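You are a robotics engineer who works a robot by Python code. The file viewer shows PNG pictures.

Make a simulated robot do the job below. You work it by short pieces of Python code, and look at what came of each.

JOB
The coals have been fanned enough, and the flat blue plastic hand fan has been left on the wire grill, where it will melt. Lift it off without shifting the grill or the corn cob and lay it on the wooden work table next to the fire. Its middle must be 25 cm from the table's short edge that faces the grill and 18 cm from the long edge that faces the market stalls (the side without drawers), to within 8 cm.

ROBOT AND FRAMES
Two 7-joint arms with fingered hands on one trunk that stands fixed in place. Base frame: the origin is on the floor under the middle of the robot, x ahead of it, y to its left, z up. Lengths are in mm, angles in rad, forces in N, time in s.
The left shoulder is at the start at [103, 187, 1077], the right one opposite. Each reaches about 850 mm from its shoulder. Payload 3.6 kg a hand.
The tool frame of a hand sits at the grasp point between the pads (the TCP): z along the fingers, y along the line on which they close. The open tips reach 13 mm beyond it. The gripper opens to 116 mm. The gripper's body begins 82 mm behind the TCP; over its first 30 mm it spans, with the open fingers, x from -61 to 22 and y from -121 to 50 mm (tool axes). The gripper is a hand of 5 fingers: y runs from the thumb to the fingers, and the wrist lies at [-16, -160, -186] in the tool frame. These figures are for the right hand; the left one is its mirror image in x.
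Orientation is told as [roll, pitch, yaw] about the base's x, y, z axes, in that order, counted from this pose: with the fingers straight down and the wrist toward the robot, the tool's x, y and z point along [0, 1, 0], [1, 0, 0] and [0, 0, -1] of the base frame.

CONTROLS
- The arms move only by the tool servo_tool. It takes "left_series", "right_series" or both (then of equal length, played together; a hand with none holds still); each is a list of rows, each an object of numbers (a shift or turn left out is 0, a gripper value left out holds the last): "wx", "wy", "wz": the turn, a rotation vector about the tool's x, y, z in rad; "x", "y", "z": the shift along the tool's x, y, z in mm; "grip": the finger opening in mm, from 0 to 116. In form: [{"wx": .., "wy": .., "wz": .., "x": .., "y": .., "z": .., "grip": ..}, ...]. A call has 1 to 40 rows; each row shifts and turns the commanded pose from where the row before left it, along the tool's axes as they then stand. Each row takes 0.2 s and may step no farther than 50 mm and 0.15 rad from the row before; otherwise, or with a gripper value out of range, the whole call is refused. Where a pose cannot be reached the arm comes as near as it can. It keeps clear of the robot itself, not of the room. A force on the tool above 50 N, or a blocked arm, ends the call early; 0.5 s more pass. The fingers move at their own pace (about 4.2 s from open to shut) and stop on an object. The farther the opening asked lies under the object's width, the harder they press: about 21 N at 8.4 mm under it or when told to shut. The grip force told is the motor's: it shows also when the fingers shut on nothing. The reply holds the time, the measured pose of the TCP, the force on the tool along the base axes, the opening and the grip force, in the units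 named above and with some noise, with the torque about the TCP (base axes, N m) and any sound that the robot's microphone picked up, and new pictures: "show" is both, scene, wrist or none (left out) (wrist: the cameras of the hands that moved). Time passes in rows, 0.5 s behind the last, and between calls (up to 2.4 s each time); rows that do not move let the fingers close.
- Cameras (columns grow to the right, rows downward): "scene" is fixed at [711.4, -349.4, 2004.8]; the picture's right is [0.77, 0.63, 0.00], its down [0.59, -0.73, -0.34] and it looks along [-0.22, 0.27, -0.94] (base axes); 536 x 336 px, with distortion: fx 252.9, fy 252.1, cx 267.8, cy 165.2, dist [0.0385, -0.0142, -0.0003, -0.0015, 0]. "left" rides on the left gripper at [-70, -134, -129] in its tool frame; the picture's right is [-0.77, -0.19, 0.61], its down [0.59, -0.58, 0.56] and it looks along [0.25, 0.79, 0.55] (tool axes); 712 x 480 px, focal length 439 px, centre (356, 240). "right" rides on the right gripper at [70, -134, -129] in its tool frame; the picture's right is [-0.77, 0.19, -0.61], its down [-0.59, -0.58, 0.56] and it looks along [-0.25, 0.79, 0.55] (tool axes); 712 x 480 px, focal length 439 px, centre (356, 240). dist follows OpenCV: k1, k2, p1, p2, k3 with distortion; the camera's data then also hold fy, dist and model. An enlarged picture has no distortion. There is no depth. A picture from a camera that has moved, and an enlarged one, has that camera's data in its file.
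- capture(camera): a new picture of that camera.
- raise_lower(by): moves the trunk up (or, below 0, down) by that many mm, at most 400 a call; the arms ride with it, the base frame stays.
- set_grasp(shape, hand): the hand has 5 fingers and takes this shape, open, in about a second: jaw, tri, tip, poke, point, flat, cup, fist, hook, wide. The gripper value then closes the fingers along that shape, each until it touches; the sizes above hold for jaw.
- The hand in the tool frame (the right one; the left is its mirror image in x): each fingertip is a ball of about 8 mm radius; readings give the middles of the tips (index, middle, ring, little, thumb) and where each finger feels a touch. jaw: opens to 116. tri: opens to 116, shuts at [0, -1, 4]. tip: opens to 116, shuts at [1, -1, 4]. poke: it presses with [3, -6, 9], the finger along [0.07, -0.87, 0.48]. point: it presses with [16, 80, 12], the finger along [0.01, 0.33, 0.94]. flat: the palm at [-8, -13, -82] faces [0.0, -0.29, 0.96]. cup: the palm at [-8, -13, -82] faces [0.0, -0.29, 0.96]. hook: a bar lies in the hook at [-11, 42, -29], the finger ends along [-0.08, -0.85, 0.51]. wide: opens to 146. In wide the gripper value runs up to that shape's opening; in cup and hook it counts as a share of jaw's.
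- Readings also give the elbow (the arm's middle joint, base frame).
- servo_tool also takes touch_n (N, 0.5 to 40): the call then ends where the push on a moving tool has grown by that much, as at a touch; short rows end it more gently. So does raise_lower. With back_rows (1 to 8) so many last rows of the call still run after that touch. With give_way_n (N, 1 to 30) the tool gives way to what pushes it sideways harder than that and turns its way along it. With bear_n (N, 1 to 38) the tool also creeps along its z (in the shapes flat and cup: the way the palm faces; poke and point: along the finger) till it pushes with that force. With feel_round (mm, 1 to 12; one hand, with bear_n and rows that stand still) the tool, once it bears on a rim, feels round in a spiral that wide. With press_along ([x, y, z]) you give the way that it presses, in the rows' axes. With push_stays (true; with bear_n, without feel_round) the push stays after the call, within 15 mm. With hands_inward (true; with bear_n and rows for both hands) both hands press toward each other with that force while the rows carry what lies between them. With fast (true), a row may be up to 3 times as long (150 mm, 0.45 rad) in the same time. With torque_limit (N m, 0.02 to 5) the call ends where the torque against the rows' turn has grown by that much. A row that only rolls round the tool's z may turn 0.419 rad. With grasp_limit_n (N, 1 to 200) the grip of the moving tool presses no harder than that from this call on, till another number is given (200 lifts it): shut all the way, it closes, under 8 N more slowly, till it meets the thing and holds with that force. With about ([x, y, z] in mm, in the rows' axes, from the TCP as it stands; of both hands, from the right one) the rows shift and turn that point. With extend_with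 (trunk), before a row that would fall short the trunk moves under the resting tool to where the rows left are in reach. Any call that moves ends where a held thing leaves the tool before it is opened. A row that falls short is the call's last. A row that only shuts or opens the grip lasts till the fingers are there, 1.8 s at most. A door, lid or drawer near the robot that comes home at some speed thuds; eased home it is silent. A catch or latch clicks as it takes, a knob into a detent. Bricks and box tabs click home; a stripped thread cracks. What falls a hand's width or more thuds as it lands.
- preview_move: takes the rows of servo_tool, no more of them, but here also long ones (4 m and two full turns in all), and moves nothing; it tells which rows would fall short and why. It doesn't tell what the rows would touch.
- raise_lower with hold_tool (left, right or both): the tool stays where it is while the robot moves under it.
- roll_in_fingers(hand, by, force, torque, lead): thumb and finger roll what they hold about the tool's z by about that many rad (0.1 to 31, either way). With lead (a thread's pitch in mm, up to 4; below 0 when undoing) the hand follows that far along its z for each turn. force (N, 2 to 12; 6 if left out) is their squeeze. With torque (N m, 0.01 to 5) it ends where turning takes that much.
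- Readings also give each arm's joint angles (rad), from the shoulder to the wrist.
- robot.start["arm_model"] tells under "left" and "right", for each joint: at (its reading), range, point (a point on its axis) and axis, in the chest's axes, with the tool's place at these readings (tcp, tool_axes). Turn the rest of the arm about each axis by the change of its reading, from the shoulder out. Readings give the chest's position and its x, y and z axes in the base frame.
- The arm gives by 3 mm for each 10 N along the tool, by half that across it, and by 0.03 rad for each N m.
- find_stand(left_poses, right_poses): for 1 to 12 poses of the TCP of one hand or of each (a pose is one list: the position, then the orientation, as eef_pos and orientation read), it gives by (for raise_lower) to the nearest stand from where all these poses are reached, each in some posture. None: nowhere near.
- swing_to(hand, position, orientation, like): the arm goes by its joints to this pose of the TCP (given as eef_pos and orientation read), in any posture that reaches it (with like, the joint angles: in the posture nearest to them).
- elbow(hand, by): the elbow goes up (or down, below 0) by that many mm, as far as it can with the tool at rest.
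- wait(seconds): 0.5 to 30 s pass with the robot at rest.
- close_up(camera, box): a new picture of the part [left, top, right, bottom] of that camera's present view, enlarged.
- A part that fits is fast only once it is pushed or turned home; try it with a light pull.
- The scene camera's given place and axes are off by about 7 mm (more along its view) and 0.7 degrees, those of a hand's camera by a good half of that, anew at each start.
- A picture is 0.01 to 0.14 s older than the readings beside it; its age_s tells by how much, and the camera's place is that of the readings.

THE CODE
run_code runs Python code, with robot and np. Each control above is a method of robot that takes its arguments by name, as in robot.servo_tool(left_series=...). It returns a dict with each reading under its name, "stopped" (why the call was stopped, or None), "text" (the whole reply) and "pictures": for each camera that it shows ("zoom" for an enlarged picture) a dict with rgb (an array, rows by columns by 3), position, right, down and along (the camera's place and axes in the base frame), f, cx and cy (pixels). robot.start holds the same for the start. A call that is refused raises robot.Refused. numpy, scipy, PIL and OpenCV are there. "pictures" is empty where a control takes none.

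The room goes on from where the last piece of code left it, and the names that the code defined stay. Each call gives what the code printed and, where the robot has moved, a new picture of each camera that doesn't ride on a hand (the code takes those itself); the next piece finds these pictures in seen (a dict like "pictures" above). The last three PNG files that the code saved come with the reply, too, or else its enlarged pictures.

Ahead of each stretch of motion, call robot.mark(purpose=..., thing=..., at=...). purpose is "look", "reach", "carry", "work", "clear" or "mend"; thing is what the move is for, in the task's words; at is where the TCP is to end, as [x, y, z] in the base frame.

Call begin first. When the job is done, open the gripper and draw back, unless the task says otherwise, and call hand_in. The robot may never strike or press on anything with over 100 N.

Request:
begin()

```text
The code runs in /workdir/runs/start0.
clock: 0.0
left_eef_pos: [547.9, 132.0, 1088.1]
left_orientation: [-0.001, 0.0, 0.001]
left_contact_force: [-0.3, -1.0, 0.3]
left_wrist_torque: [0.01, 0.01, 0.0]
left_width: 116.0
left_finger_force: 0.0
left_shape: jaw
left_fingertips: [[-9.0, 66.4, 4.8], [10.0, 65.5, 5.1], [28.6, 66.1, 0.1], [44.2, 65.9, -19.1], [0.8, -67.0, 4.1]]
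left_joint angles: [1.48, 0.97, -0.368, 2.101, 1.033, -2.011, 1.028]
left_elbow: [362.4, 364.4, 1084.3]
right_eef_pos: [508.7, -314.5, 1136.0]
right_orientation: [0.001, -0.001, 0.002]
right_contact_force: [-0.2, 0.0, -0.6]
right_wrist_torque: [-0.02, 0.01, -0.01]
right_width: 115.9
right_finger_force: 0.1
right_shape: jaw
right_fingertips: [[8.6, 65.9, 4.9], [-9.7, 66.1, 4.5], [-28.2, 66.2, -0.8], [-43.5, 66.5, -20.3], [-0.7, -67.2, 3.6]]
right_joint angles: [1.059, 1.578, 0.052, 1.965, 1.459, -1.674, 0.644]
right_elbow: [203.1, -483.6, 1122.2]
trunk travel left (down, up): [-261.0, 502.0]
chest position: [60.4, -0.3, 1067.8]
chest axes: [[0.9795, 0.0005, -0.2014], [-0.0005, 1.0, 0.0001], [0.2014, -0.0001, 0.9795]]
at 0 s; pictures: scene
```

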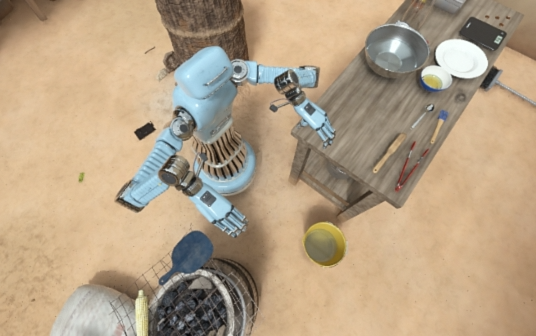

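```python
from PIL import Image
import cv2
print(robot.start.keys())
p=robot.start['pictures']['scene']
print({k:v for k,v in p.items() if k!='rgb'})
def save(pic,name,scale=1):
    im=Image.fromarray(pic['rgb'])
    if scale!=1: im=im.resize((int(im.width*scale),int(im.height*scale)),Image.LANCZOS)
    im.save(name)
z1=robot.close_up(camera='scene',box=[110,216,290,336])
print(z1['text'])
Z1=z1['pictures']['zoom']
print({k:v for k,v in Z1.items() if k!='rgb'},Z1['rgb'].shape)
L0=robot.capture(camera='left')['pictures']['left']
R0=robot.capture(camera='right')['pictures']['right']
save(Z1,'z1.png');save(L0,'L0.png');save(R0,'R0.png')
print({k:v for k,v in L0.items() if k!='rgb'})
print({k:v for k,v in R0.items() if k!='rgb'})
print(robot.start['arm_model'])
```

```text
dict_keys(['stopped', 'text', 'clock', 'left_eef_pos', 'left_orientation', 'left_contact_force', 'left_wrist_torque', 'left_width', 'left_finger_force', 'left_shape', 'left_fingertips', 'left_joint angles', 'left_elbow', 'right_eef_pos', 'right_orientation', 'right_contact_force', 'right_wrist_torque', 'right_width', 'right_finger_force', 'right_shape', 'right_fingertips', 'right_joint angles', 'right_elbow', 'trunk travel left (down, up)', 'chest position', 'chest axes', 'pictures', 'arm_model'])
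{'position': array([ 711.4, -349.4, 2004.8]), 'right': array([0.7745, 0.6325, 0.    ]), 'down': array([ 0.5939, -0.7272, -0.3441]), 'along': array([-0.2176,  0.2665, -0.9389]), 'f': 252.9, 'cx': 267.8, 'cy': 165.2, 'fy': 252.1, 'dist': array([ 0.0385, -0.0142, -0.0003, -0.0015,  0.    ]), 'model': 'radial', 'age_s': 0.041}
2.79 times; it has an f, cx and cy of its own
{'position': array([ 711.4, -349.4, 2004.8]), 'right': array([0.7745, 0.6325, 0.    ]), 'down': array([ 0.5939, -0.7272, -0.3441]), 'along': array([-0.2176,  0.2665, -0.9389]), 'f': 706.0, 'cx': 453.7, 'cy': -140.2, 'age_s': 0.041} (332, 536, 3)
{'position': array([ 414.4,   61.7, 1218.6]), 'right': array([-0.1863, -0.7686, -0.612 ]), 'down': array([-0.5778,  0.5895, -0.5645]), 'along': array([ 0.7946,  0.2484, -0.554 ]), 'f': 439.0, 'cx': 356.0, 'cy': 240.0, 'age_s': 0.045}
{'position': array([ 375.9, -244.8, 1264.5]), 'right': array([ 0.1895, -0.7678,  0.6119]), 'down': array([-0.5764, -0.5916, -0.5638]), 'along': array([ 0.7949, -0.2459, -0.5546]), 'f': 439.0, 'cx': 356.0, 'cy': 240.0, 'age_s': 0.04}
{'left': {'at': [1.47952, 0.9704, -0.36861, 2.10138, 1.03289, -2.0101, 1.02835], 'range': [[-1.15192, 2.96706], [-0.40143, 2.56563], [-2.56563, 2.56563], [0.03491, 2.51327], [-2.86234, 2.86234], [-2.00713, 2.00713], [-3.00197, 3.00197]], 'point': [[19.6, 124.7, 0.0], [39.6, 187.4, 17.5], [112.6, 244.9, 28.3], [292.0, 363.5, 76.5], [304.2, 299.5, 148.0], [278.9, 147.7, 269.1], [326.3, 147.8, 241.2]], 'axis': [[0.0001, -0.9554, -0.2954], [0.0907, -0.2942, 0.9514], [-0.7802, -0.6147, -0.1157], [0.5446, -0.5768, -0.6089], [0.1295, 0.7751, -0.6184], [-0.4325, -0.517, -0.7387], [-0.8627, -0.001, 0.5058]], 'slides': [False, False, False, False, False, False, False], 'tcp': [473.2, 131.8, 118.8], 'tool_axes': [[-0.0013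, 1.0, -0.0003], [0.9795, 0.0013, 0.2014], [0.2014, 0.0, -0.9795]]}, 'right': {'at': [1.05994, 1.57708, 0.05306, 1.96472, 1.45892, -1.67377, 0.64315], 'range': [[-1.15192, 2.96706], [-0.40143, 2.56563], [-2.56563, 2.56563], [0.03491, 2.51327], [-2.86234, 2.86234], [-2.00713, 2.00713], [-3.00197, 3.00197]], 'point': [[19.6, -124.4, 0.1], [37.1, -189.4, 9.9], [60.7, -278.9, 23.8], [128.8, -480.5, 81.1], [169.4, -448.3, 162.7], [230.7, -331.2, 307.3], [278.1, -331.1, 279.4]], 'axis': [[-0.0001, -0.9553, 0.2957], [-0.4887, -0.2579, -0.8335], [0.2525, -0.9562, 0.1478], [-0.8599, -0.1516, 0.4875], [0.3129, 0.598, 0.7379], [0.3049, -0.799, 0.5182], [0.8626, 0.001, -0.5059]], 'slides': [False, False, False, False, False, False, False], 'tcp': [425.0, -314.8, 156.9], 'tool_axes': [[-0.0018, 1.0, -0.0011], [0.9796, 0.002, 0.2012], [0.2012, -0.0007, -0.9796]]}}
at 0 s; pictures: z1.png, L0.png, R0.png
```

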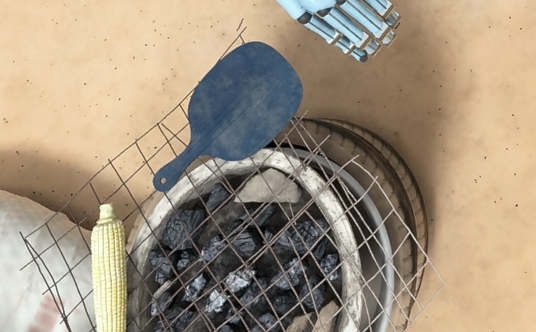

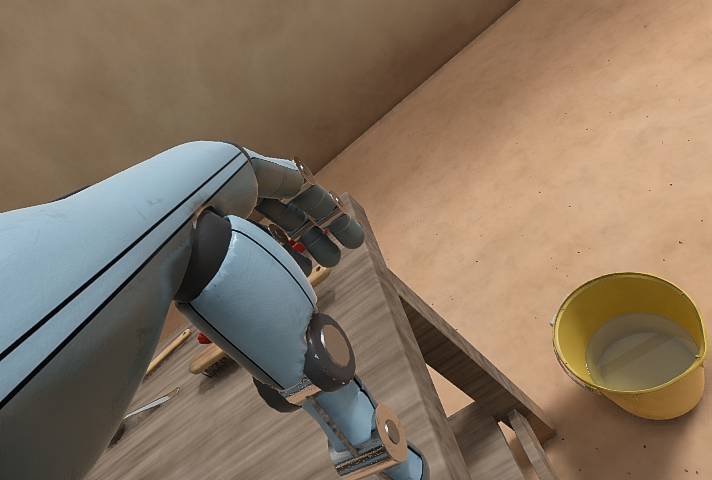

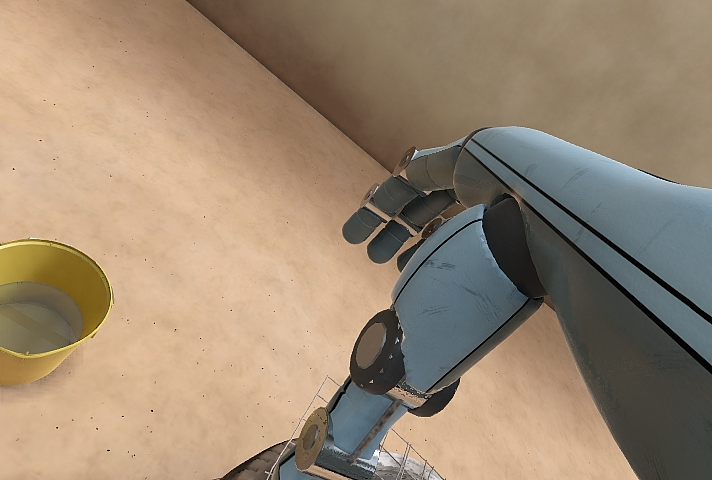

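```python
S0=robot.start['pictures']['scene']
Z2=robot.close_up(camera='scene',box=[140,220,240,290])['pictures']['zoom']
Z3=robot.close_up(camera='scene',box=[270,90,470,230])['pictures']['zoom']
Z4=robot.close_up(camera='scene',box=[316,0,536,140])['pictures']['zoom']
save(Z2,'z2.png',2);save(Z3,'z3.png',2);save(Z4,'z4.png',2)
for Z in (Z2,Z3,Z4): print(Z['f'],Z['cx'],Z['cy'],Z['rgb'].shape)
```

```text
1203.3 633.4 -258.6 (332, 536, 3)
599.2 29.3 178.1 (332, 536, 3)
605.2 -103.6 390.8 (332, 536, 3)
at 0 s; pictures: z2.png, z3.png, z4.png
```

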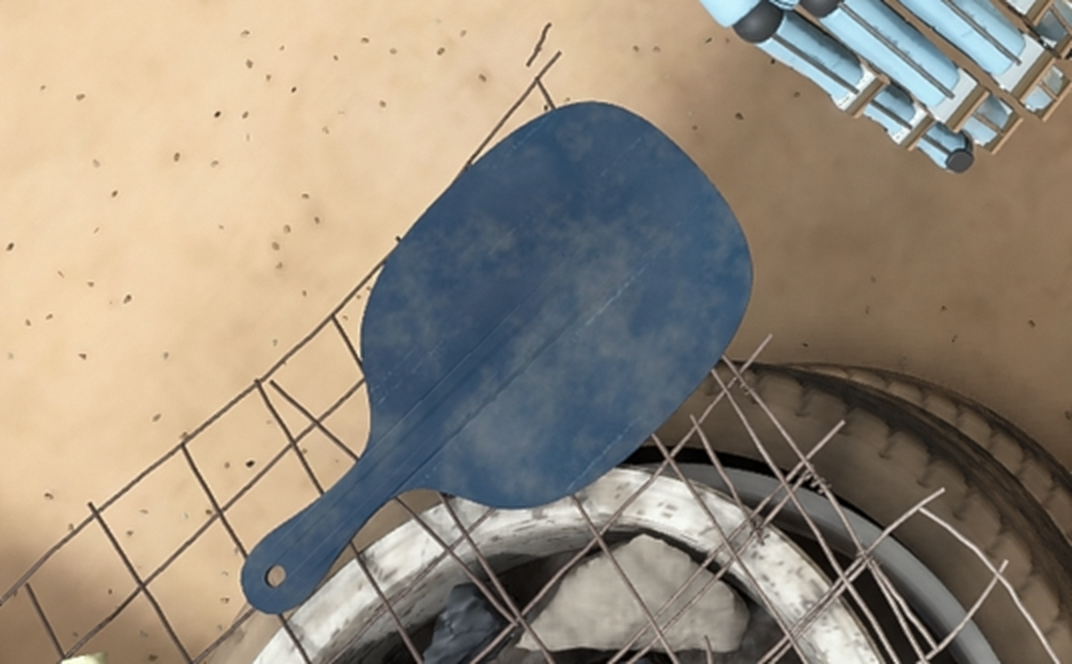

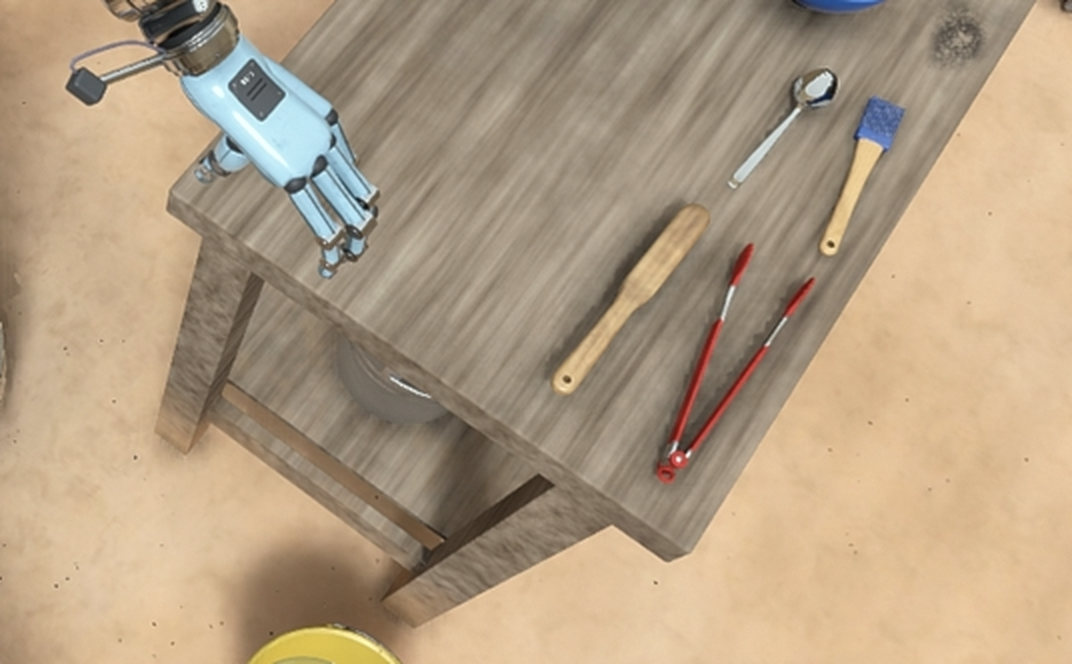

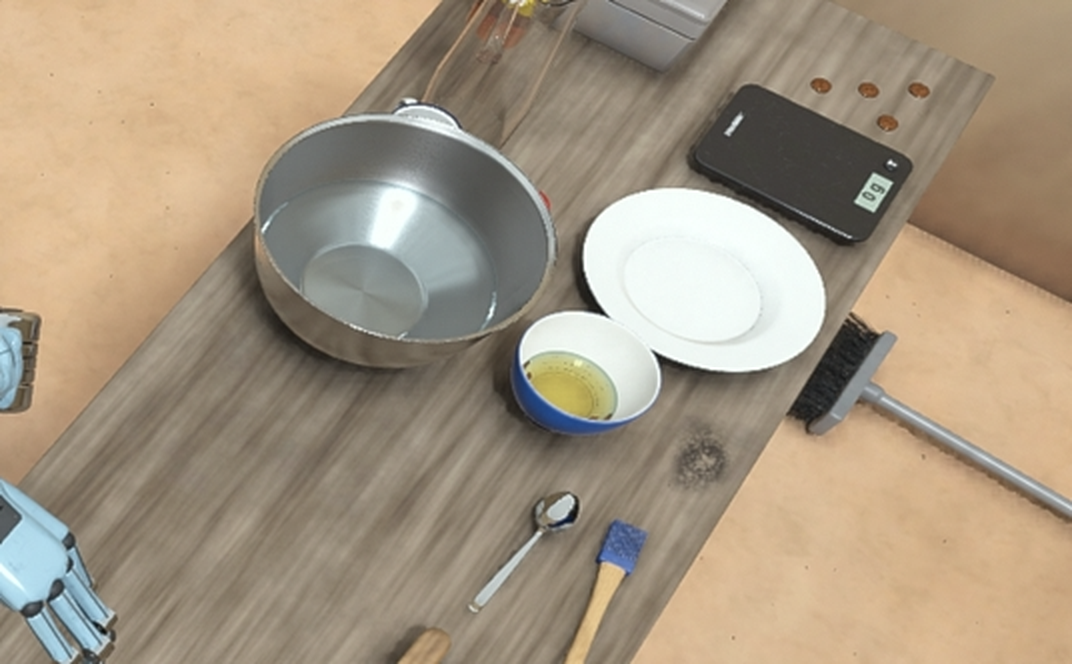

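```python
np.set_printoptions(precision=3,suppress=True)
def ray(P,u,v,s=1):
    if s!=1: u=(u+0.5)/s-0.5; v=(v+0.5)/s-0.5
    if 'dist' in P:
        K=np.array([[P['f'],0,P['cx']],[0,P.get('fy',P['f']),P['cy']],[0,0,1]])
        x,y=cv2.undistortPoints(np.array([[[u,v]]],float),K,np.array(P['dist']))[0,0]
    else:
        x=(u-P['cx'])/P['f']; y=(v-P['cy'])/P['f']
    d=np.array(P['along'])+x*np.array(P['right'])+y*np.array(P['down'])
    return np.array(P['position'],float),d/np.linalg.norm(d)
def atz(r,z):
    o,d=r; return o+d*(z-o[2])/d[2]
def tri(*rs):
    A=np.zeros((3,3));b=np.zeros(3)
    for o,d in rs:
        M=np.eye(3)-np.outer(d,d);A+=M;b+=M@o
    x=np.linalg.solve(A,b)
    return x,[round(float(np.linalg.norm(np.cross(x-o,d))),1) for o,d in rs]
def proj(P,X):
    X=np.array(X,float)-P['position']
    z=X@P['along']
    return np.array([P['cx']+P['f']*(X@P['right'])/z,P['cy']+P['f']*(X@P['down'])/z]).T
print('corner',tri(ray(Z3,691,551,2),ray(L0,347,193)))
print('spoon end',tri(ray(Z3,732,187,2),ray(L0,178,390)))
print('brush hole',tri(ray(Z3,567,380,2),ray(L0,319,271)))
print('leg foot',tri(ray(Z3,415,628,2),ray(L0,556,433)))
for z in (750,800,830,850):
    print(z,atz(ray(Z3,691,551,2),z),atz(ray(Z3,170,192,2),z),atz(ray(Z3,335,0,2),z),atz(ray(Z4,995,76,2),z),atz(ray(Z4,443,0,2),z))
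RZ=robot.close_up(camera='right',box=[230,340,470,480])['pictures']['zoom']
save(RZ,'rz.png',1.5)
LZ=robot.close_up(camera='left',box=[280,170,600,480])['pictures']['zoom']
save(LZ,'lz.png',1.5)
save(S0,'s0.png',2.5)
```

```text
corner (array([1040.203,  205.279,  867.28 ]), [3.0, 3.0])
spoon end (array([878.425, 579.134, 873.253]), [6.4, 6.4])
brush hole (array([853.16 , 259.807, 907.441]), [4.6, 4.6])
leg foot (array([1030.655,  280.337, -232.407]), [8.2, 8.2])
750 [1073.543  258.776  750.   ] [391.16  248.683 750.   ] [387.283 593.508 750.   ] [1059.665 1892.2    750.   ] [ 386.345 1534.629  750.   ]
800 [1059.113  234.542  800.   ] [403.921 224.851 800.   ] [400.198 555.936 800.   ] [1045.788 1802.879  800.   ] [ 399.298 1459.556  800.   ]
830 [1050.455  220.001  830.   ] [411.577 210.552 830.   ] [407.947 533.393 830.   ] [1037.461 1749.286  830.   ] [ 407.069 1414.512  830.   ]
850 [1044.683  210.308  850.   ] [416.681 201.019 850.   ] [413.113 518.364 850.   ] [1031.91  1713.558  850.   ] [ 412.25  1384.483  850.   ]
at 0 s; pictures: rz.png, lz.png, s0.png
```

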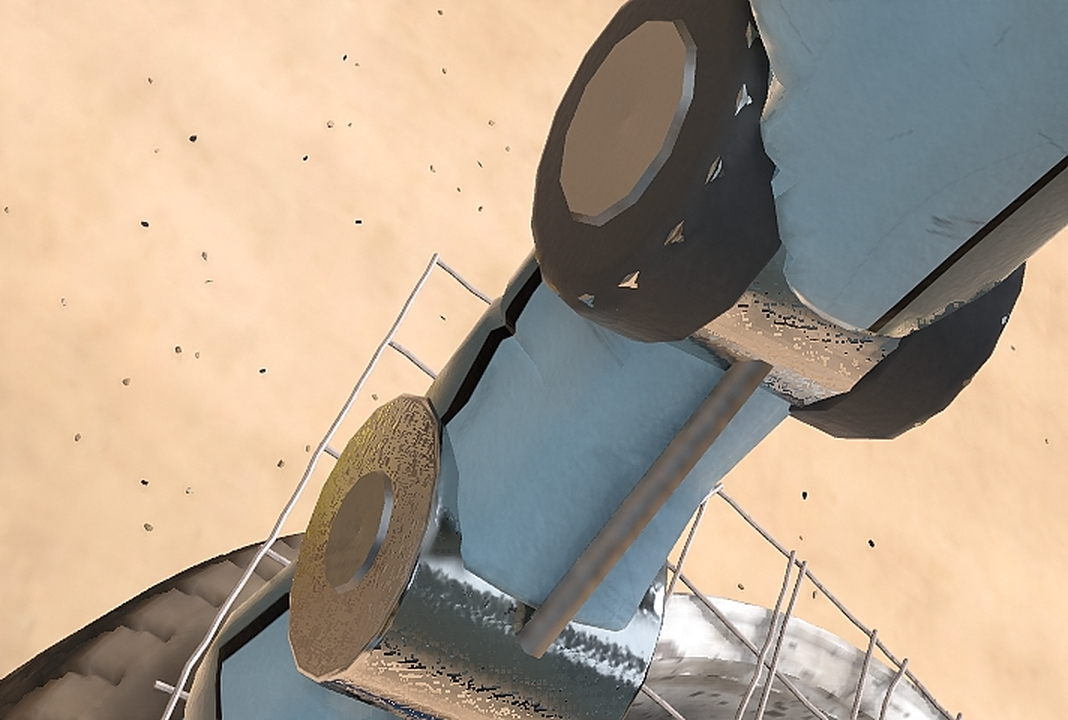

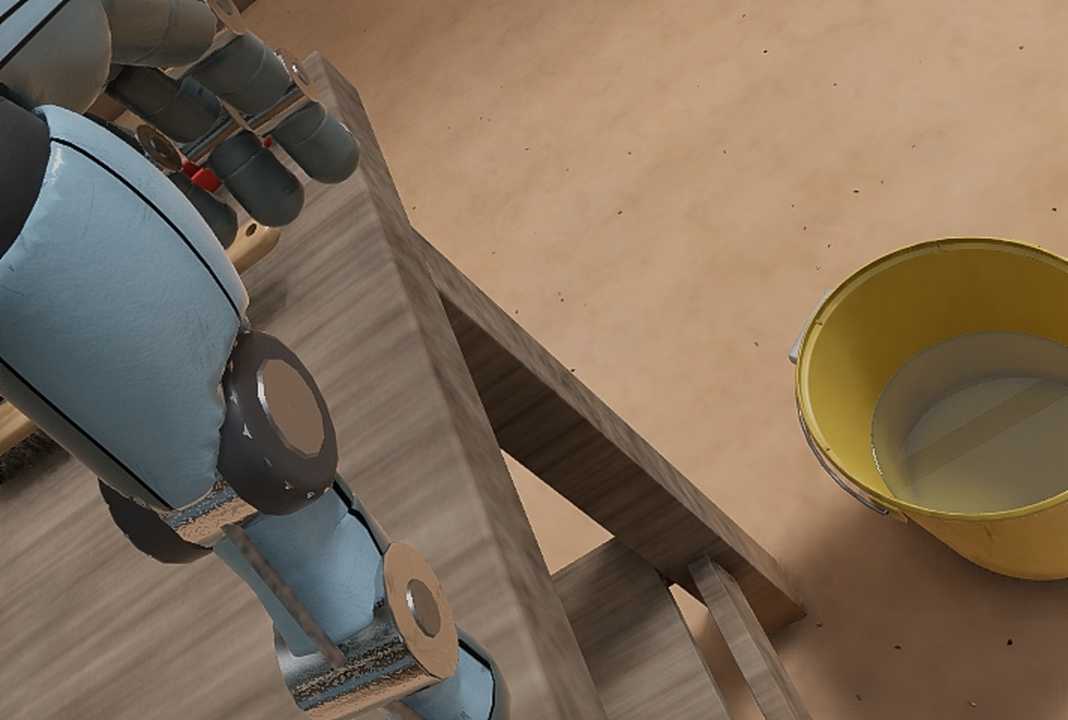

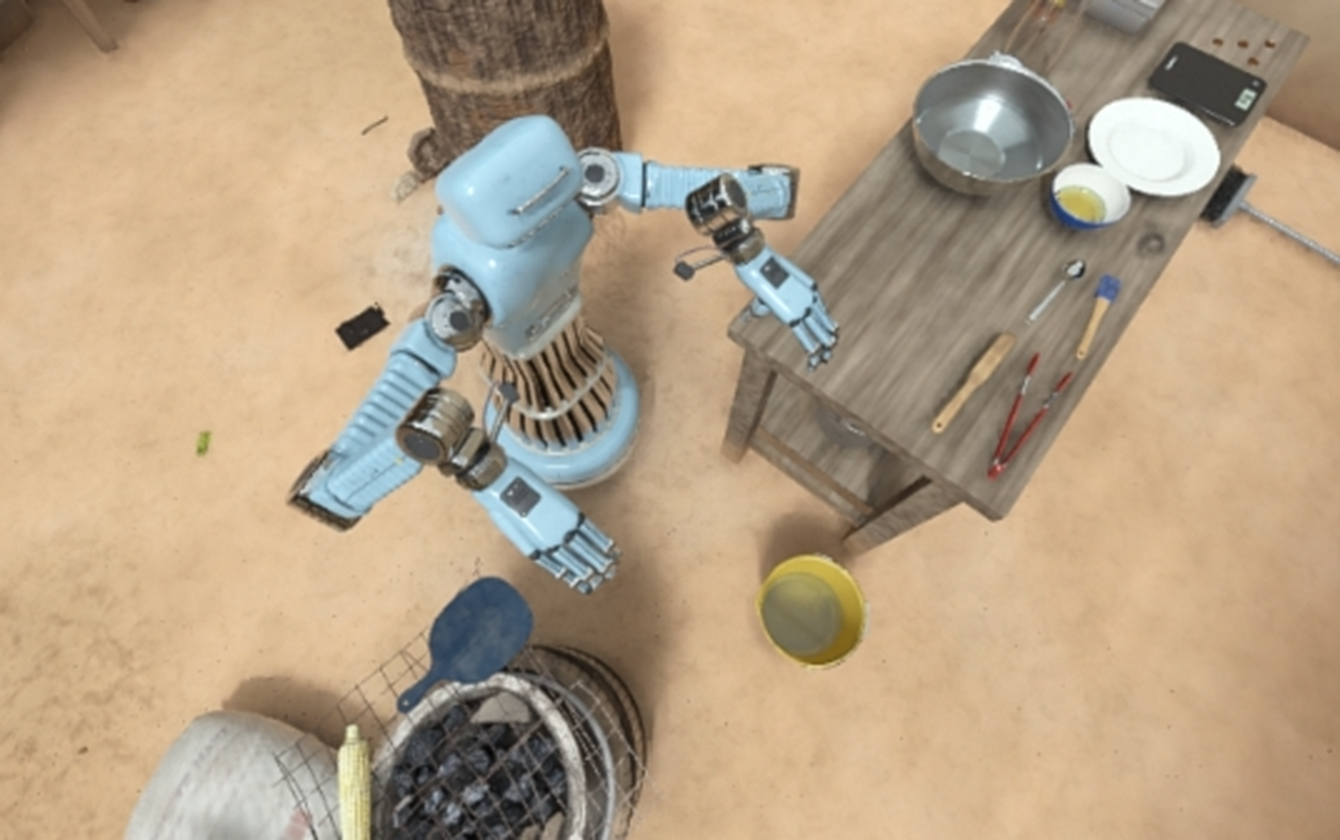

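```python
print('grill corner',tri(ray(Z1,447,283),ray(RZ,436,256,1.5)))
print('leg',atz(ray(Z3,415,628,2),0),atz(ray(LZ,806,614,1.5),0),atz(ray(Z3,188,454,2),0))
Z5=robot.close_up(camera='scene',box=[185,270,275,336])['pictures']['zoom']
save(Z5,'z5.png',2)
pts={'hole':(275,575),'hend':(252,603),'tip':(700,165),'tipL':(600,102),'tipR':(752,260),'sideL':(440,195),'sideR':(660,430),'neckL':(368,445),'neckR':(410,490),'gcorner':(538,80),'g1':(553,107),'g2':(724,357),'g3':(800,455),'g4':(712,372),'g5':(920,505),'g6':(335,315),'g7':(90,505)}
for z in (700,800,850,900):
    print(z,{k:atz(ray(Z2,*v,2),z)[:2].round().tolist() for k,v in pts.items()})
```

```text
grill corner (array([ 868.868, -556.884,  637.297]), [2.2, 2.2])
leg [1000.962  221.819    0.   ] [924.4   238.523  -0.   ] [532.918 221.844   0.   ]
700 {'hole': [393.0, -736.0], 'hend': [393.0, -752.0], 'tip': [419.0, -461.0], 'tipL': [356.0, -471.0], 'tipR': [473.0, -478.0], 'sideL': [325.0, -558.0], 'sideR': [493.0, -567.0], 'neckL': [384.0, -665.0], 'neckR': [416.0, -666.0], 'gcorner': [323.0, -484.0], 'g1': [339.0, -489.0], 'g2': [495.0, -521.0], 'g3': [556.0, -531.0], 'g4': [495.0, -531.0], 'g5': [619.0, -510.0], 'g6': [326.0, -633.0], 'g7': [297.0, -772.0]}
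800 {'hole': [417.0, -706.0], 'hend': [418.0, -721.0], 'tip': [442.0, -452.0], 'tipL': [383.0, -462.0], 'tipR': [491.0, -468.0], 'sideL': [355.0, -542.0], 'sideR': [510.0, -550.0], 'neckL': [410.0, -641.0], 'neckR': [439.0, -642.0], 'gcorner': [353.0, -473.0], 'g1': [367.0, -478.0], 'g2': [511.0, -508.0], 'g3': [568.0, -517.0], 'g4': [511.0, -517.0], 'g5': [626.0, -498.0], 'g6': [356.0, -611.0], 'g7': [329.0, -740.0]}
850 {'hole': [429.0, -691.0], 'hend': [430.0, -705.0], 'tip': [453.0, -448.0], 'tipL': [397.0, -457.0], 'tipR': [500.0, -463.0], 'sideL': [369.0, -534.0], 'sideR': [519.0, -542.0], 'neckL': [422.0, -629.0], 'neckR': [450.0, -630.0], 'gcorner': [367.0, -468.0], 'g1': [382.0, -473.0], 'g2': [519.0, -502.0], 'g3': [574.0, -510.0], 'g4': [520.0, -510.0], 'g5': [629.0, -491.0], 'g6': [370.0, -600.0], 'g7': [345.0, -724.0]}
900 {'hole': [441.0, -676.0], 'hend': [442.0, -690.0], 'tip': [464.0, -444.0], 'tipL': [411.0, -452.0], 'tipR': [510.0, -458.0], 'sideL': [384.0, -526.0], 'sideR': [527.0, -534.0], 'neckL': [435.0, -617.0], 'neckR': [461.0, -618.0], 'gcorner': [382.0, -463.0], 'g1': [396.0, -467.0], 'g2': [528.0, -495.0], 'g3': [580.0, -503.0], 'g4': [528.0, -503.0], 'g5': [633.0, -485.0], 'g6': [385.0, -589.0], 'g7': [361.0, -707.0]}
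at 0 s; pictures: z5.png
```

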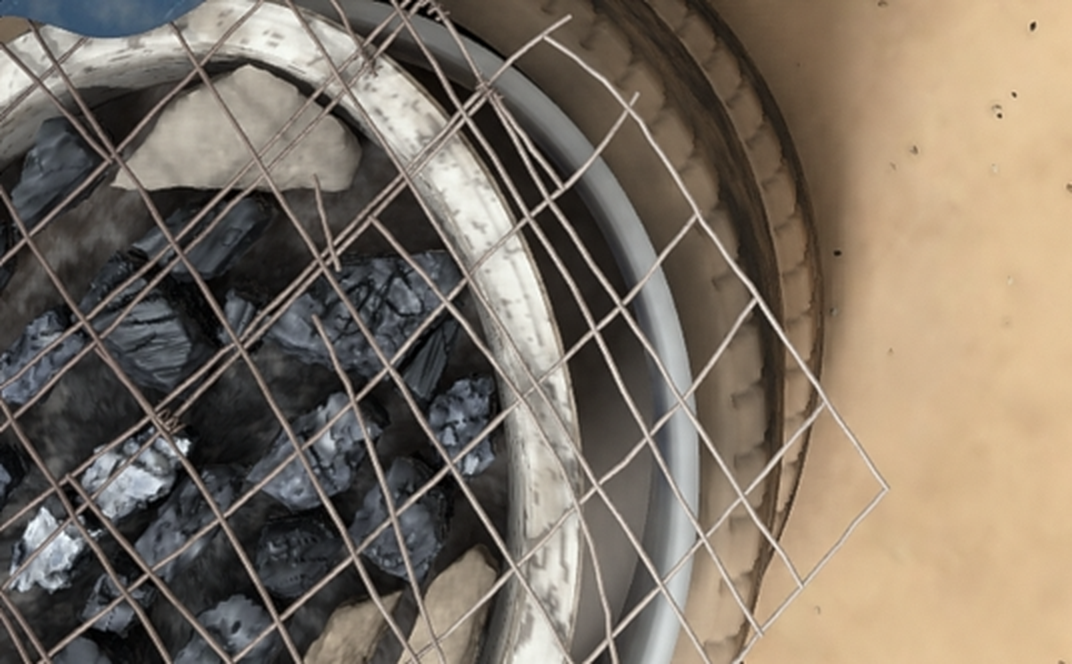

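```python
print('g',tri(ray(Z5,887,489,2),ray(RZ,436,259,1.5)),tri(ray(Z5,825,402,2),ray(RZ,390,343,1.5)),tri(ray(Z5,757,298,2),ray(RZ,325,449,1.5)),tri(ray(Z5,697,215,2),ray(RZ,266,552,1.5)),tri(ray(Z5,637,94,2),ray(RZ,156,684,1.5)))
print({k:atz(ray(Z2,*v,2),640)[:2].round().tolist() for k,v in pts.items()})
def fs(**k):
    try:
        r=robot.find_stand(**k); return r['text']
    except robot.Refused as e: return 'REF '+str(e)
print('pick',fs(right_poses=[[383,-710,645,0,0,-0.09]]))
for yaw in (-0.3,0,0.3,0.6,0.9,1.2,1.57):
    t=np.array([598,448])-90*np.array([-np.sin(yaw),np.cos(yaw)])
    P=[float(t[0]),float(t[1]),870,0,0,yaw]
    print(yaw,t,fs(right_poses=[P]),'|',fs(right_poses=[P,[383,-710,645,0,0,-0.09]]))
```

```text
g (array([ 868.23 , -559.   ,  635.943]), [3.3, 3.3]) (array([ 823.346, -550.525,  633.913]), [3.0, 3.0]) (array([ 770.569, -538.155,  631.653]), [2.8, 2.8]) (array([ 725.451, -529.475,  629.345]), [3.0, 3.0]) (array([ 668.181, -507.787,  626.896]), [3.4, 3.4])
{'hole': [378.0, -753.0], 'hend': [379.0, -770.0], 'tip': [406.0, -466.0], 'tipL': [340.0, -477.0], 'tipR': [462.0, -484.0], 'sideL': [307.0, -567.0], 'sideR': [483.0, -577.0], 'neckL': [369.0, -680.0], 'neckR': [403.0, -681.0], 'gcorner': [305.0, -490.0], 'g1': [322.0, -495.0], 'g2': [485.0, -529.0], 'g3': [549.0, -539.0], 'g4': [485.0, -539.0], 'g5': [614.0, -517.0], 'g6': [308.0, -646.0], 'g7': [278.0, -792.0]}
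pick by: -200.0
-0.3 [571.403 362.02 ] by: None | by: None
0 [598. 358.] by: None | by: None
0.3 [624.597 362.02 ] by: None | by: None
0.6 [648.818 373.72 ] by: None | by: None
0.9 [668.499 392.055] by: None | by: None
1.2 [681.884 415.388] by: None | by: None
1.57 [688.    447.928] by: None | by: None
at 0 s; pictures: scene
```

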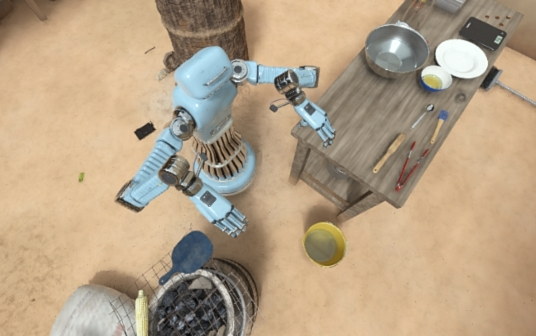

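```python
from scipy.spatial.transform import Rotation as Rot
from scipy.optimize import least_squares
AM=robot.start['arm_model']
R0T=np.array([[0,1,0],[1,0,0],[0,0,-1.]]).T
def ori2R(o): return Rot.from_euler('xyz',o).as_matrix()@R0T
def R2ori(R): return Rot.from_matrix(R@R0T.T).as_euler('xyz')
def fk(h,q,cp,cA):
    m=AM[h]; R=np.eye(3); t=np.zeros(3); P=[]
    for i in range(7):
        p=np.array(m['point'][i]); a=np.array(m['axis'][i]); a=a/np.linalg.norm(a)
        P.append(R@p+t)
        Ri=Rot.from_rotvec(a*(q[i]-m['at'][i])).as_matrix()
        t=R@(p-Ri@p)+t; R=R@Ri
    C=np.array(cA).T; cp=np.array(cp)
    return cp+C@(R@np.array(m['tcp'])+t), C@R@np.array(m['tool_axes']).T, [cp+C@x for x in P]
st=robot.start
for h in ('left','right'):
    p,R,P=fk(h,st[h+'_joint angles'],st['chest position'],st['chest axes'])
    print(p,R2ori(R),np.round(P))
for x,y in [(598,358),(560,320),(540,300),(520,280),(500,250),(480,200),(450,150),(450,50)]:
    print((x,y),[ (yaw,fs(right_poses=[[x,y,870,0,0,yaw]])) for yaw in (0,0.5,0.9,1.3)])
```

```text
[ 547.692  131.755 1089.132] [0.    0.    0.002] [[  80.  124. 1064.]
 [ 103.  187. 1077.]
 [ 176.  245. 1073.]
 [ 362.  363. 1084.]
 [ 388.  299. 1152.]
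 [ 388.  148. 1275.]
 [ 428.  148. 1239.]]
[ 508.349 -315.202 1135.227] [-0.001  0.002  0.001] [[  80. -125. 1064.]
 [  99. -190. 1070.]
 [ 125. -279. 1079.]
 [ 203. -481. 1121.]
 [ 259. -449. 1193.]
 [ 349. -331. 1322.]
 [ 389. -331. 1285.]]
(598, 358) [(0, 'by: None'), (0.5, 'by: None'), (0.9, 'by: None'), (1.3, 'by: None')]
(560, 320) [(0, 'by: None'), (0.5, 'by: 0.0'), (0.9, 'by: 0.0'), (1.3, 'by: 0.0')]
(540, 300) [(0, 'by: None'), (0.5, 'by: 0.0'), (0.9, 'by: 0.0'), (1.3, 'by: 100.0')]
(520, 280) [(0, 'by: 100.0'), (0.5, 'by: 0.0'), (0.9, 'by: 0.0'), (1.3, 'by: 100.0')]
(500, 250) [(0, 'by: 0.0'), (0.5, 'by: 0.0'), (0.9, 'by: 0.0'), (1.3, 'by: 0.0')]
(480, 200) [(0, 'by: 0.0'), (0.5, 'by: 0.0'), (0.9, 'by: 0.0'), (1.3, 'by: 0.0')]
(450, 150) [(0, 'by: 0.0'), (0.5, 'by: 0.0'), (0.9, 'by: 0.0'), (1.3, 'by: 0.0')]
(450, 50) [(0, 'by: 0.0'), (0.5, 'by: 0.0'), (0.9, 'by: 0.0'), (1.3, 'by: 0.0')]
at 0 s; pictures: scene
```

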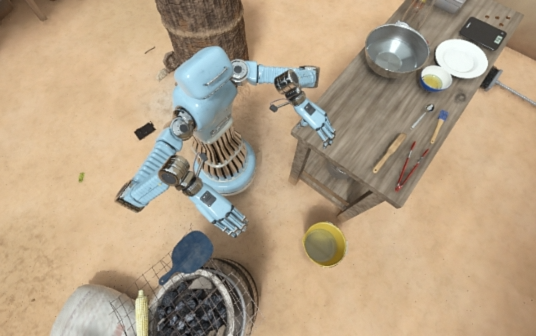

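```python
import time
t0=time.time()
def pose(p,yaw,tilt=0,pitch=0):
    # tilt: roll about the closing axis (little-finger side down)
    return [float(p[0]),float(p[1]),float(p[2]),float(tilt),float(pitch),float(yaw)]
print(ori2R([0.12,0,0]))
for tilt in (0.12,):
  for yaw in (0,0.2,0.4,0.6):
    out=[]
    for mx,my in [(598,448),(598,428),(578,428),(598,408),(578,408)]:
        t=np.array([mx,my])-120*np.array([-np.sin(yaw),np.cos(yaw)])
        out.append(((mx,my),fs(right_poses=[pose([*t,868],yaw,tilt)])))
    print(tilt,yaw,out,round(time.time()-t0))
```

```text
[[ 0.     1.     0.   ]
 [ 0.993  0.     0.12 ]
 [ 0.12   0.    -0.993]]
0.12 0 [((598, 448), 'by: None'), ((598, 428), 'by: 0.0'), ((578, 428), 'by: 0.0'), ((598, 408), 'by: 0.0'), ((578, 408), 'by: 0.0')] 1
0.12 0.2 [((598, 448), 'by: None'), ((598, 428), 'by: 0.0'), ((578, 428), 'by: -200.0'), ((598, 408), 'by: 0.0'), ((578, 408), 'by: -200.0')] 1
0.12 0.4 [((598, 448), 'by: None'), ((598, 428), 'by: None'), ((578, 428), 'by: 0.0'), ((598, 408), 'by: 0.0'), ((578, 408), 'by: 0.0')] 2
0.12 0.6 [((598, 448), 'by: None'), ((598, 428), 'by: None'), ((578, 428), 'by: None'), ((598, 408), 'by: None'), ((578, 408), 'by: None')] 2
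at 0 s; pictures: scene
```

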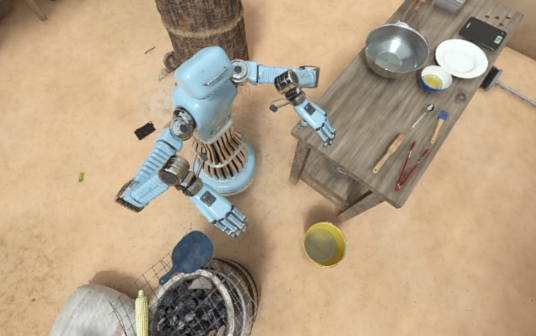

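```python
last=robot.start
def cur(h,r=None):
    r=r or last
    return np.array(r[h+'_eef_pos'],float),ori2R(r[h+'_orientation'])
def rows_from(p0,Ra,poses,grips=None):
    rows=[];p,R=np.array(p0,float),Ra
    for i,(q,Q) in enumerate(poses):
        d=R.T@(q-p); w=Rot.from_matrix(R.T@Q).as_rotvec()
        row=dict(x=float(d[0]),y=float(d[1]),z=float(d[2]),wx=float(w[0]),wy=float(w[1]),wz=float(w[2]))
        if grips is not None and grips[i] is not None: row['grip']=float(grips[i])
        rows.append(row);p,R=q,Q
    return rows
def ease(n): 
    t=np.arange(1,n+1)/n; return t*t*(3-2*t)
def line(p0,Ra,p1,Rb,n):
    w=Rot.from_matrix(Ra.T@Rb).as_rotvec(); p1=np.array(p1,float)
    return [(p0+(p1-p0)*s,Ra@Rot.from_rotvec(w*s).as_matrix()) for s in ease(n)]
def bez(p0,Ra,ctrl,Rb,n):
    from math import comb
    P=np.array([p0]+list(ctrl),float);m=len(P)-1
    w=Rot.from_matrix(Ra.T@Rb).as_rotvec()
    return [(sum(comb(m,k)*s**k*(1-s)**(m-k)*P[k] for k in range(m+1)),Ra@Rot.from_rotvec(w*s).as_matrix()) for s in ease(n)]
def go_rows(h,p1,o1,n,grip=None):
    p,R=cur(h); return rows_from(p,R,line(p,R,p1,ori2R(o1),n),[grip]*n)
print('tree',[atz(ray(S0,*u),0).round() for u in [(170,65),(248,58),(200,75)]],[atz(ray(S0,*u),1000).round() for u in [(157,2),(242,5)]])
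lr=go_rows('left',[330,560,1200],[0,0,0.7],16)
rr=go_rows('right',[400,-680,1030],[0.12,0,-0.09],16,grip=70)
r=robot.preview_move(left_series=lr,right_series=rr);print(r['text']); print(r.keys())
```

```text
tree [array([-1151.,   425.,     0.]), array([-623.,  976.,   -0.]), array([-845.,  526.,    0.])] [array([-581.,  288., 1000.]), array([-216.,  566., 1000.])]
every row is in reach
left fingertips at the last pose, as now bent (base frame): [[386.0, 595.0, 1197.0], [374.0, 610.0, 1197.0], [362.0, 623.0, 1202.0], [352.0, 636.0, 1222.0], [279.0, 516.0, 1198.0]]
right fingertips at the last pose, as now bent (base frame): [[466.0, -677.0, 1027.0], [465.0, -696.0, 1024.0], [463.0, -714.0, 1027.0], [461.0, -732.0, 1045.0], [333.0, -674.0, 1027.0]]
dict_keys(['stopped', 'text', 'every row is in reach', 'left fingertips at the last pose, as now bent (base frame)', 'right fingertips at the last pose, as now bent (base frame)', 'pictures'])
at 0 s; pictures: scene
```

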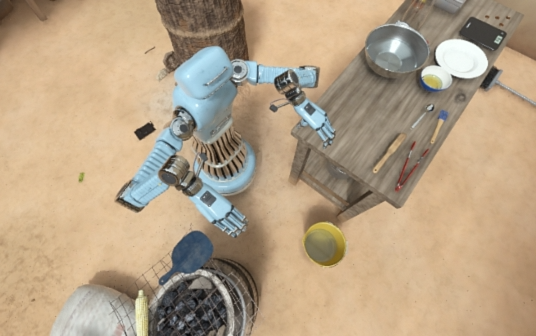

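```python
def show(r,hs=('right',)):
    print('t',r.get('clock'),'stopped',r['stopped'])
    for h in hs:
        for k in r:
            if k.startswith(h): print(' ',k,r[k])
    for k in r:
        if not k.startswith(('left','right')) and k not in('text','pictures','stopped','clock'): print(' ',k,r[k])
p,R=cur('left')
lr=rows_from(p,R,bez(p,R,[[500,450,1090],[270,600,1080]],ori2R([0,0,0.5]),20))
rr=go_rows('right',[385,-715,1010],[0.12,0,-0.09],20,grip=80)
pv=robot.preview_move(left_series=lr,right_series=rr);print(pv['text'])
if 'every row is in reach' in pv['text']:
    robot.mark(purpose='reach',thing='blue hand fan',at=[385,-715,1010])
    last=robot.servo_tool(left_series=lr,right_series=rr,show='both')
    show(last,('left','right'))
    R1=last['pictures']['right'];L1=last['pictures']['left']
    save(R1,'R1.png',1.5);save(L1,'L1.png',1.5)
```

```text
every row is in reach
left fingertips at the last pose, as now bent (base frame): [[332.0, 623.0, 1076.0], [323.0, 640.0, 1076.0], [315.0, 656.0, 1081.0], [307.0, 670.0, 1101.0], [211.0, 567.0, 1077.0]]
right fingertips at the last pose, as now bent (base frame): [[452.0, -712.0, 1007.0], [450.0, -731.0, 1005.0], [448.0, -749.0, 1008.0], [447.0, -767.0, 1025.0], [318.0, -709.0, 1007.0]]
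t 4.6 stopped None
  left_eef_pos [269.2, 599.3, 1080.3]
  left_orientation [-0.004, -0.001, 0.502]
  left_contact_force [0.3, -0.4, -0.2]
  left_wrist_torque [-0.01, -0.01, -0.01]
  left_width 116.0
  left_finger_force 0.0
  left_shape jaw
  left_fingertips [[-9.0, 66.4, 4.8], [10.0, 65.5, 5.1], [28.6, 66.1, 0.1], [44.2, 65.9, -19.1], [0.8, -67.0, 4.1]]
  left_joint angles [-0.583, 1.194, 1.705, 1.88, 1.407, -1.705, 0.204]
  left_elbow [-37.4, 480.1, 1031.6]
  left joints allow a turn about the tool's z of [1.222, -1.047]
  right_eef_pos [385.3, -715.6, 1009.1]
  right_orientation [0.117, 0.001, -0.085]
  right_contact_force [-0.1, 0.3, 0.0]
  right_wrist_torque [0.02, -0.02, 0.04]
  right_width 79.2
  right_finger_force 0.1
  right_shape jaw
  right_fingertips [[9.0, 48.7, 5.0], [-9.7, 47.7, 3.5], [-26.6, 49.0, -0.4], [-43.3, 50.6, -16.7], [-0.5, -48.1, 4.9]]
  right_joint angles [0.265, 1.473, 1.065, 0.764, 1.297, -1.669, -0.714]
  right_elbow [122.7, -505.4, 1058.6]
  right joints allow a turn about the tool's z of [1.92, 0.0]
  trunk travel left (down, up) [-261.0, 502.0]
  chest position [60.2, -0.3, 1067.8]
  chest axes [[0.9796, 0.0001, -0.2012], [-0.0001, 1.0, 0.0001], [0.2012, -0.0001, 0.9796]]
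at 5 s; pictures: scene, R1.png, L1.png
```

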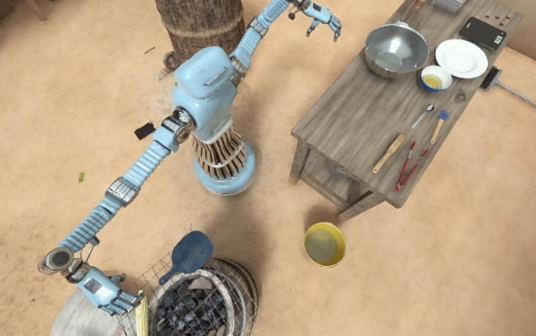

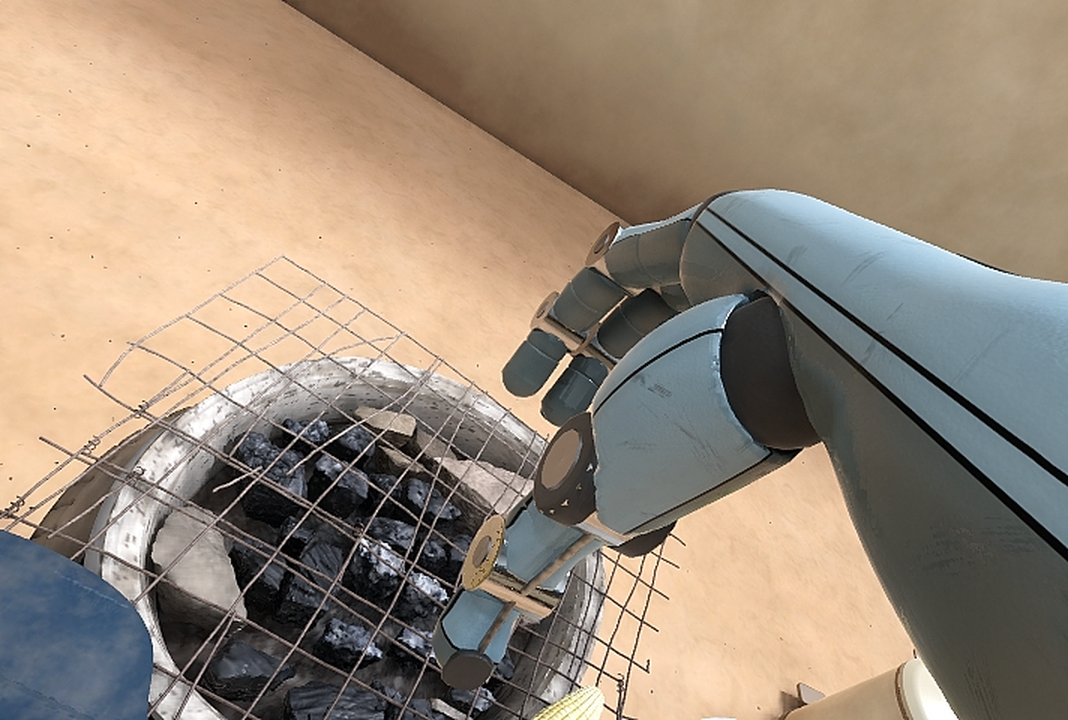

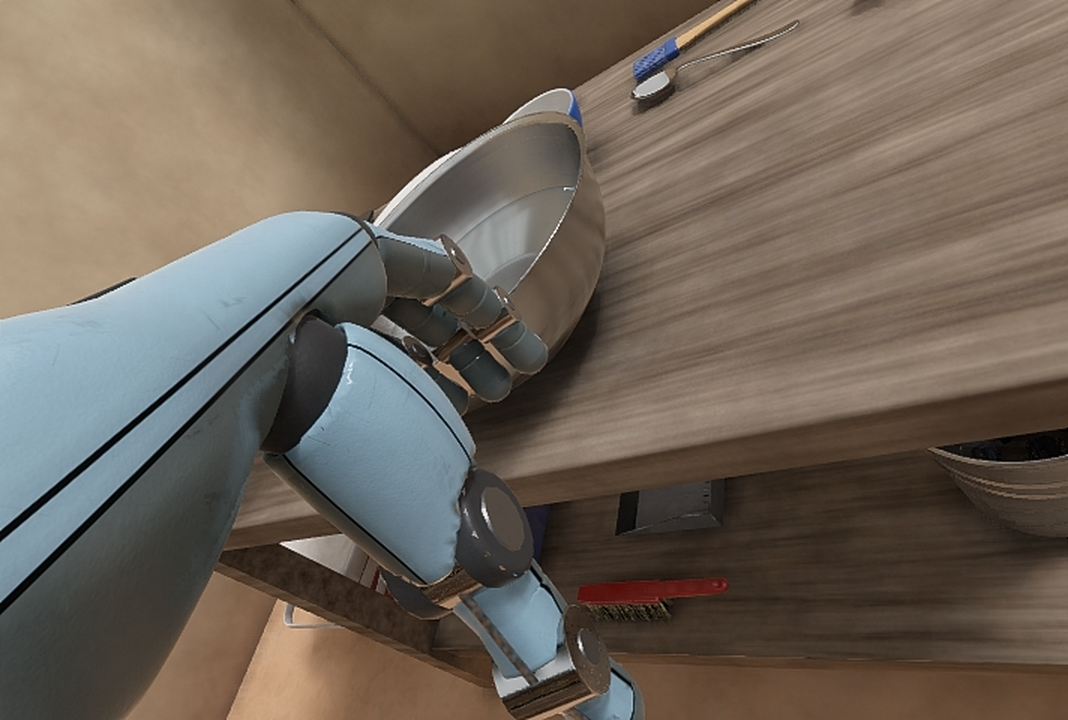

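```python
print('grill',tri(ray(Z5,887,489,2),ray(R1,282,256,1.5)),tri(ray(Z2,943,490,2),ray(R1,84,376,1.5)),tri(ray(Z2,843,422,2),ray(R1,41,437,1.5)))
print('spoon',tri(ray(Z3,732,187,2),ray(L1,799,22,1.5)),tri(ray(Z3,826,68,2),ray(L1,632,97,1.5)))
print(fs(right_poses=[[383,-720,630,0.12,0,-0.09]]))
robot.mark(purpose='reach',thing='blue hand fan',at=[385,-715,790])
last=robot.raise_lower(by=-220)
show(last,('left','right'))
R2=robot.capture(camera='right')['pictures']['right'];save(R2,'R2.png',1.5)
```

```text
grill (array([ 861.199, -549.7  ,  657.347]), [9.4, 9.4]) (array([ 614.885, -493.434,  657.333]), [10.2, 10.2]) (array([ 552.54 , -502.361,  658.337]), [9.9, 9.9])
spoon (array([882.701, 580.869, 872.598]), [6.8, 6.8]) (array([888.71 , 766.944, 886.218]), [7.3, 7.3])
by: -200.0
t 7.8 stopped None
  left_eef_pos [271.0, 599.0, 862.0]
  left_orientation [0.003, -0.003, 0.501]
  left_contact_force [-0.4, -0.4, -0.3]
  left_wrist_torque [-0.02, -0.03, -0.03]
  left_width 116.0
  left_finger_force 0.1
  left_shape jaw
  left_fingertips [[-9.0, 66.4, 4.8], [10.0, 65.5, 5.1], [28.6, 66.1, 0.1], [44.2, 65.9, -19.1], [0.8, -67.0, 4.1]]
  left_joint angles [-0.518, 0.967, 2.03, 1.883, 1.564, -1.738, 0.065]
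  left_elbow [-10.4, 453.9, 803.0]
  right_eef_pos [384.0, -715.5, 790.7]
  right_orientation [0.118, 0.002, -0.091]
  right_contact_force [-0.6, -0.5, -0.5]
  right_wrist_torque [-0.04, 0.04, -0.01]
  right_width 79.2
  right_finger_force 0.0
  right_shape jaw
  right_fingertips [[9.0, 48.7, 5.0], [-9.7, 47.7, 3.5], [-26.6, 49.0, -0.4], [-43.3, 50.6, -16.7], [-0.3, -49.3, 4.6]]
  right_joint angles [0.164, 1.408, 1.677, 0.901, 1.194, -1.868, -0.74]
  right_elbow [172.0, -501.7, 810.4]
  trunk travel left (down, up) [-41.0, 722.0]
  chest position [149.0, 0.4, 848.9]
  chest axes [[0.8684, 0.0001, -0.4958], [0.0, 1.0, 0.0001], [0.4958, -0.0001, 0.8684]]
at 8 s; pictures: scene, R2.png
```

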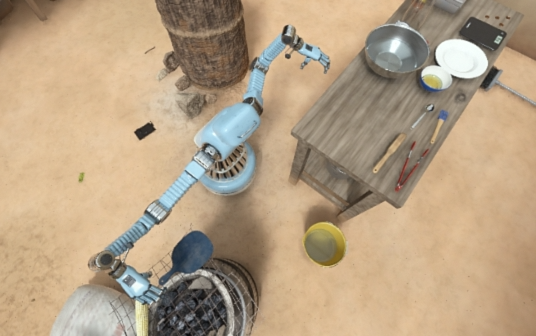

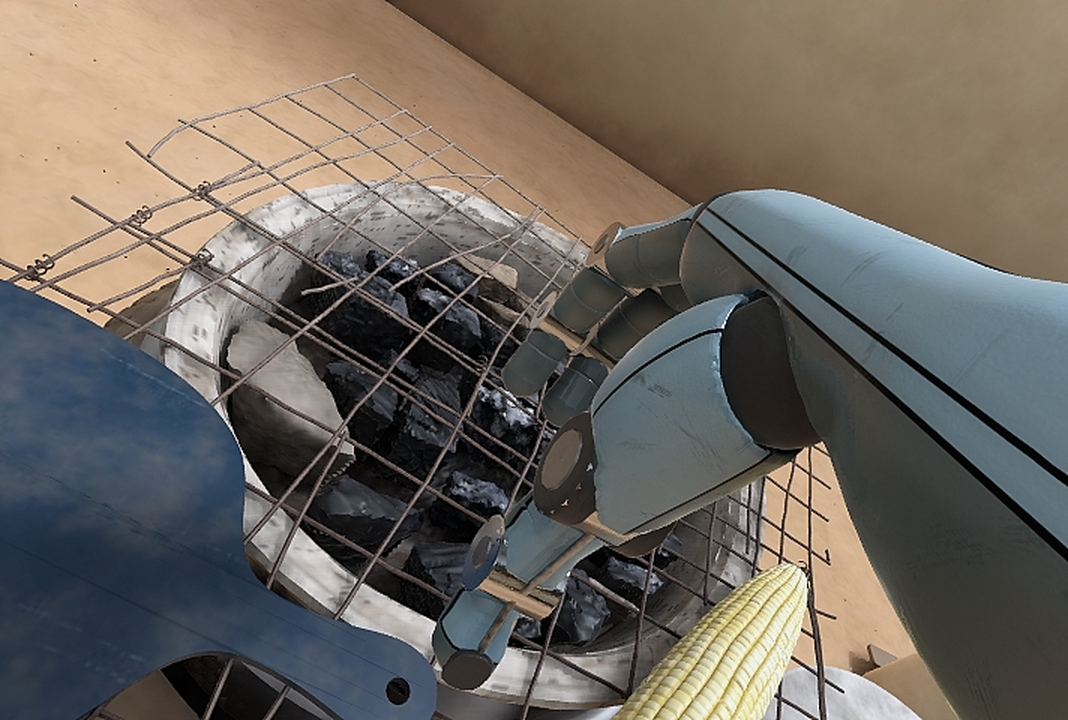

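```python
RA=robot.close_up(camera='right',box=[90,320,330,480])['pictures']['zoom'];save(RA,'RA.png',1.5)
RB=robot.close_up(camera='right',box=[0,30,300,230])['pictures']['zoom'];save(RB,'RB.png',1.5)
Z6=robot.close_up(camera='scene',box=[125,250,214,306])['pictures']['zoom'];save(Z6,'Z6.png',2)
for a,b in [((282,256),(353,75)),((84,376),(128,142)),((41,437),(73,197)),((128,344),(180,121))]:
    print(tri(ray(R1,*a,1.5),ray(R2,*b,1.5)))
print(tri(ray(R1,282,256,1.5),ray(R2,353,75,1.5),ray(RZ,436,259,1.5)))
print('hole',tri(ray(R2,398,691,1.5),ray(Z2,275,575,2)))
```

```text
(array([ 844.142, -543.59 ,  667.16 ]), [0.1, 0.1])
(array([ 602.529, -488.222,  666.908]), [0.2, 0.2])
(array([ 543.554, -495.755,  664.121]), [0.2, 0.2])
(array([ 649.223, -494.074,  665.888]), [0.1, 0.1])
(array([ 847.642, -542.61 ,  664.651]), [0.4, 0.9, 0.9])
hole (array([ 380.774, -742.971,  648.81 ]), [7.5, 7.5])
at 8 s; pictures: RA.png, RB.png, Z6.png
```

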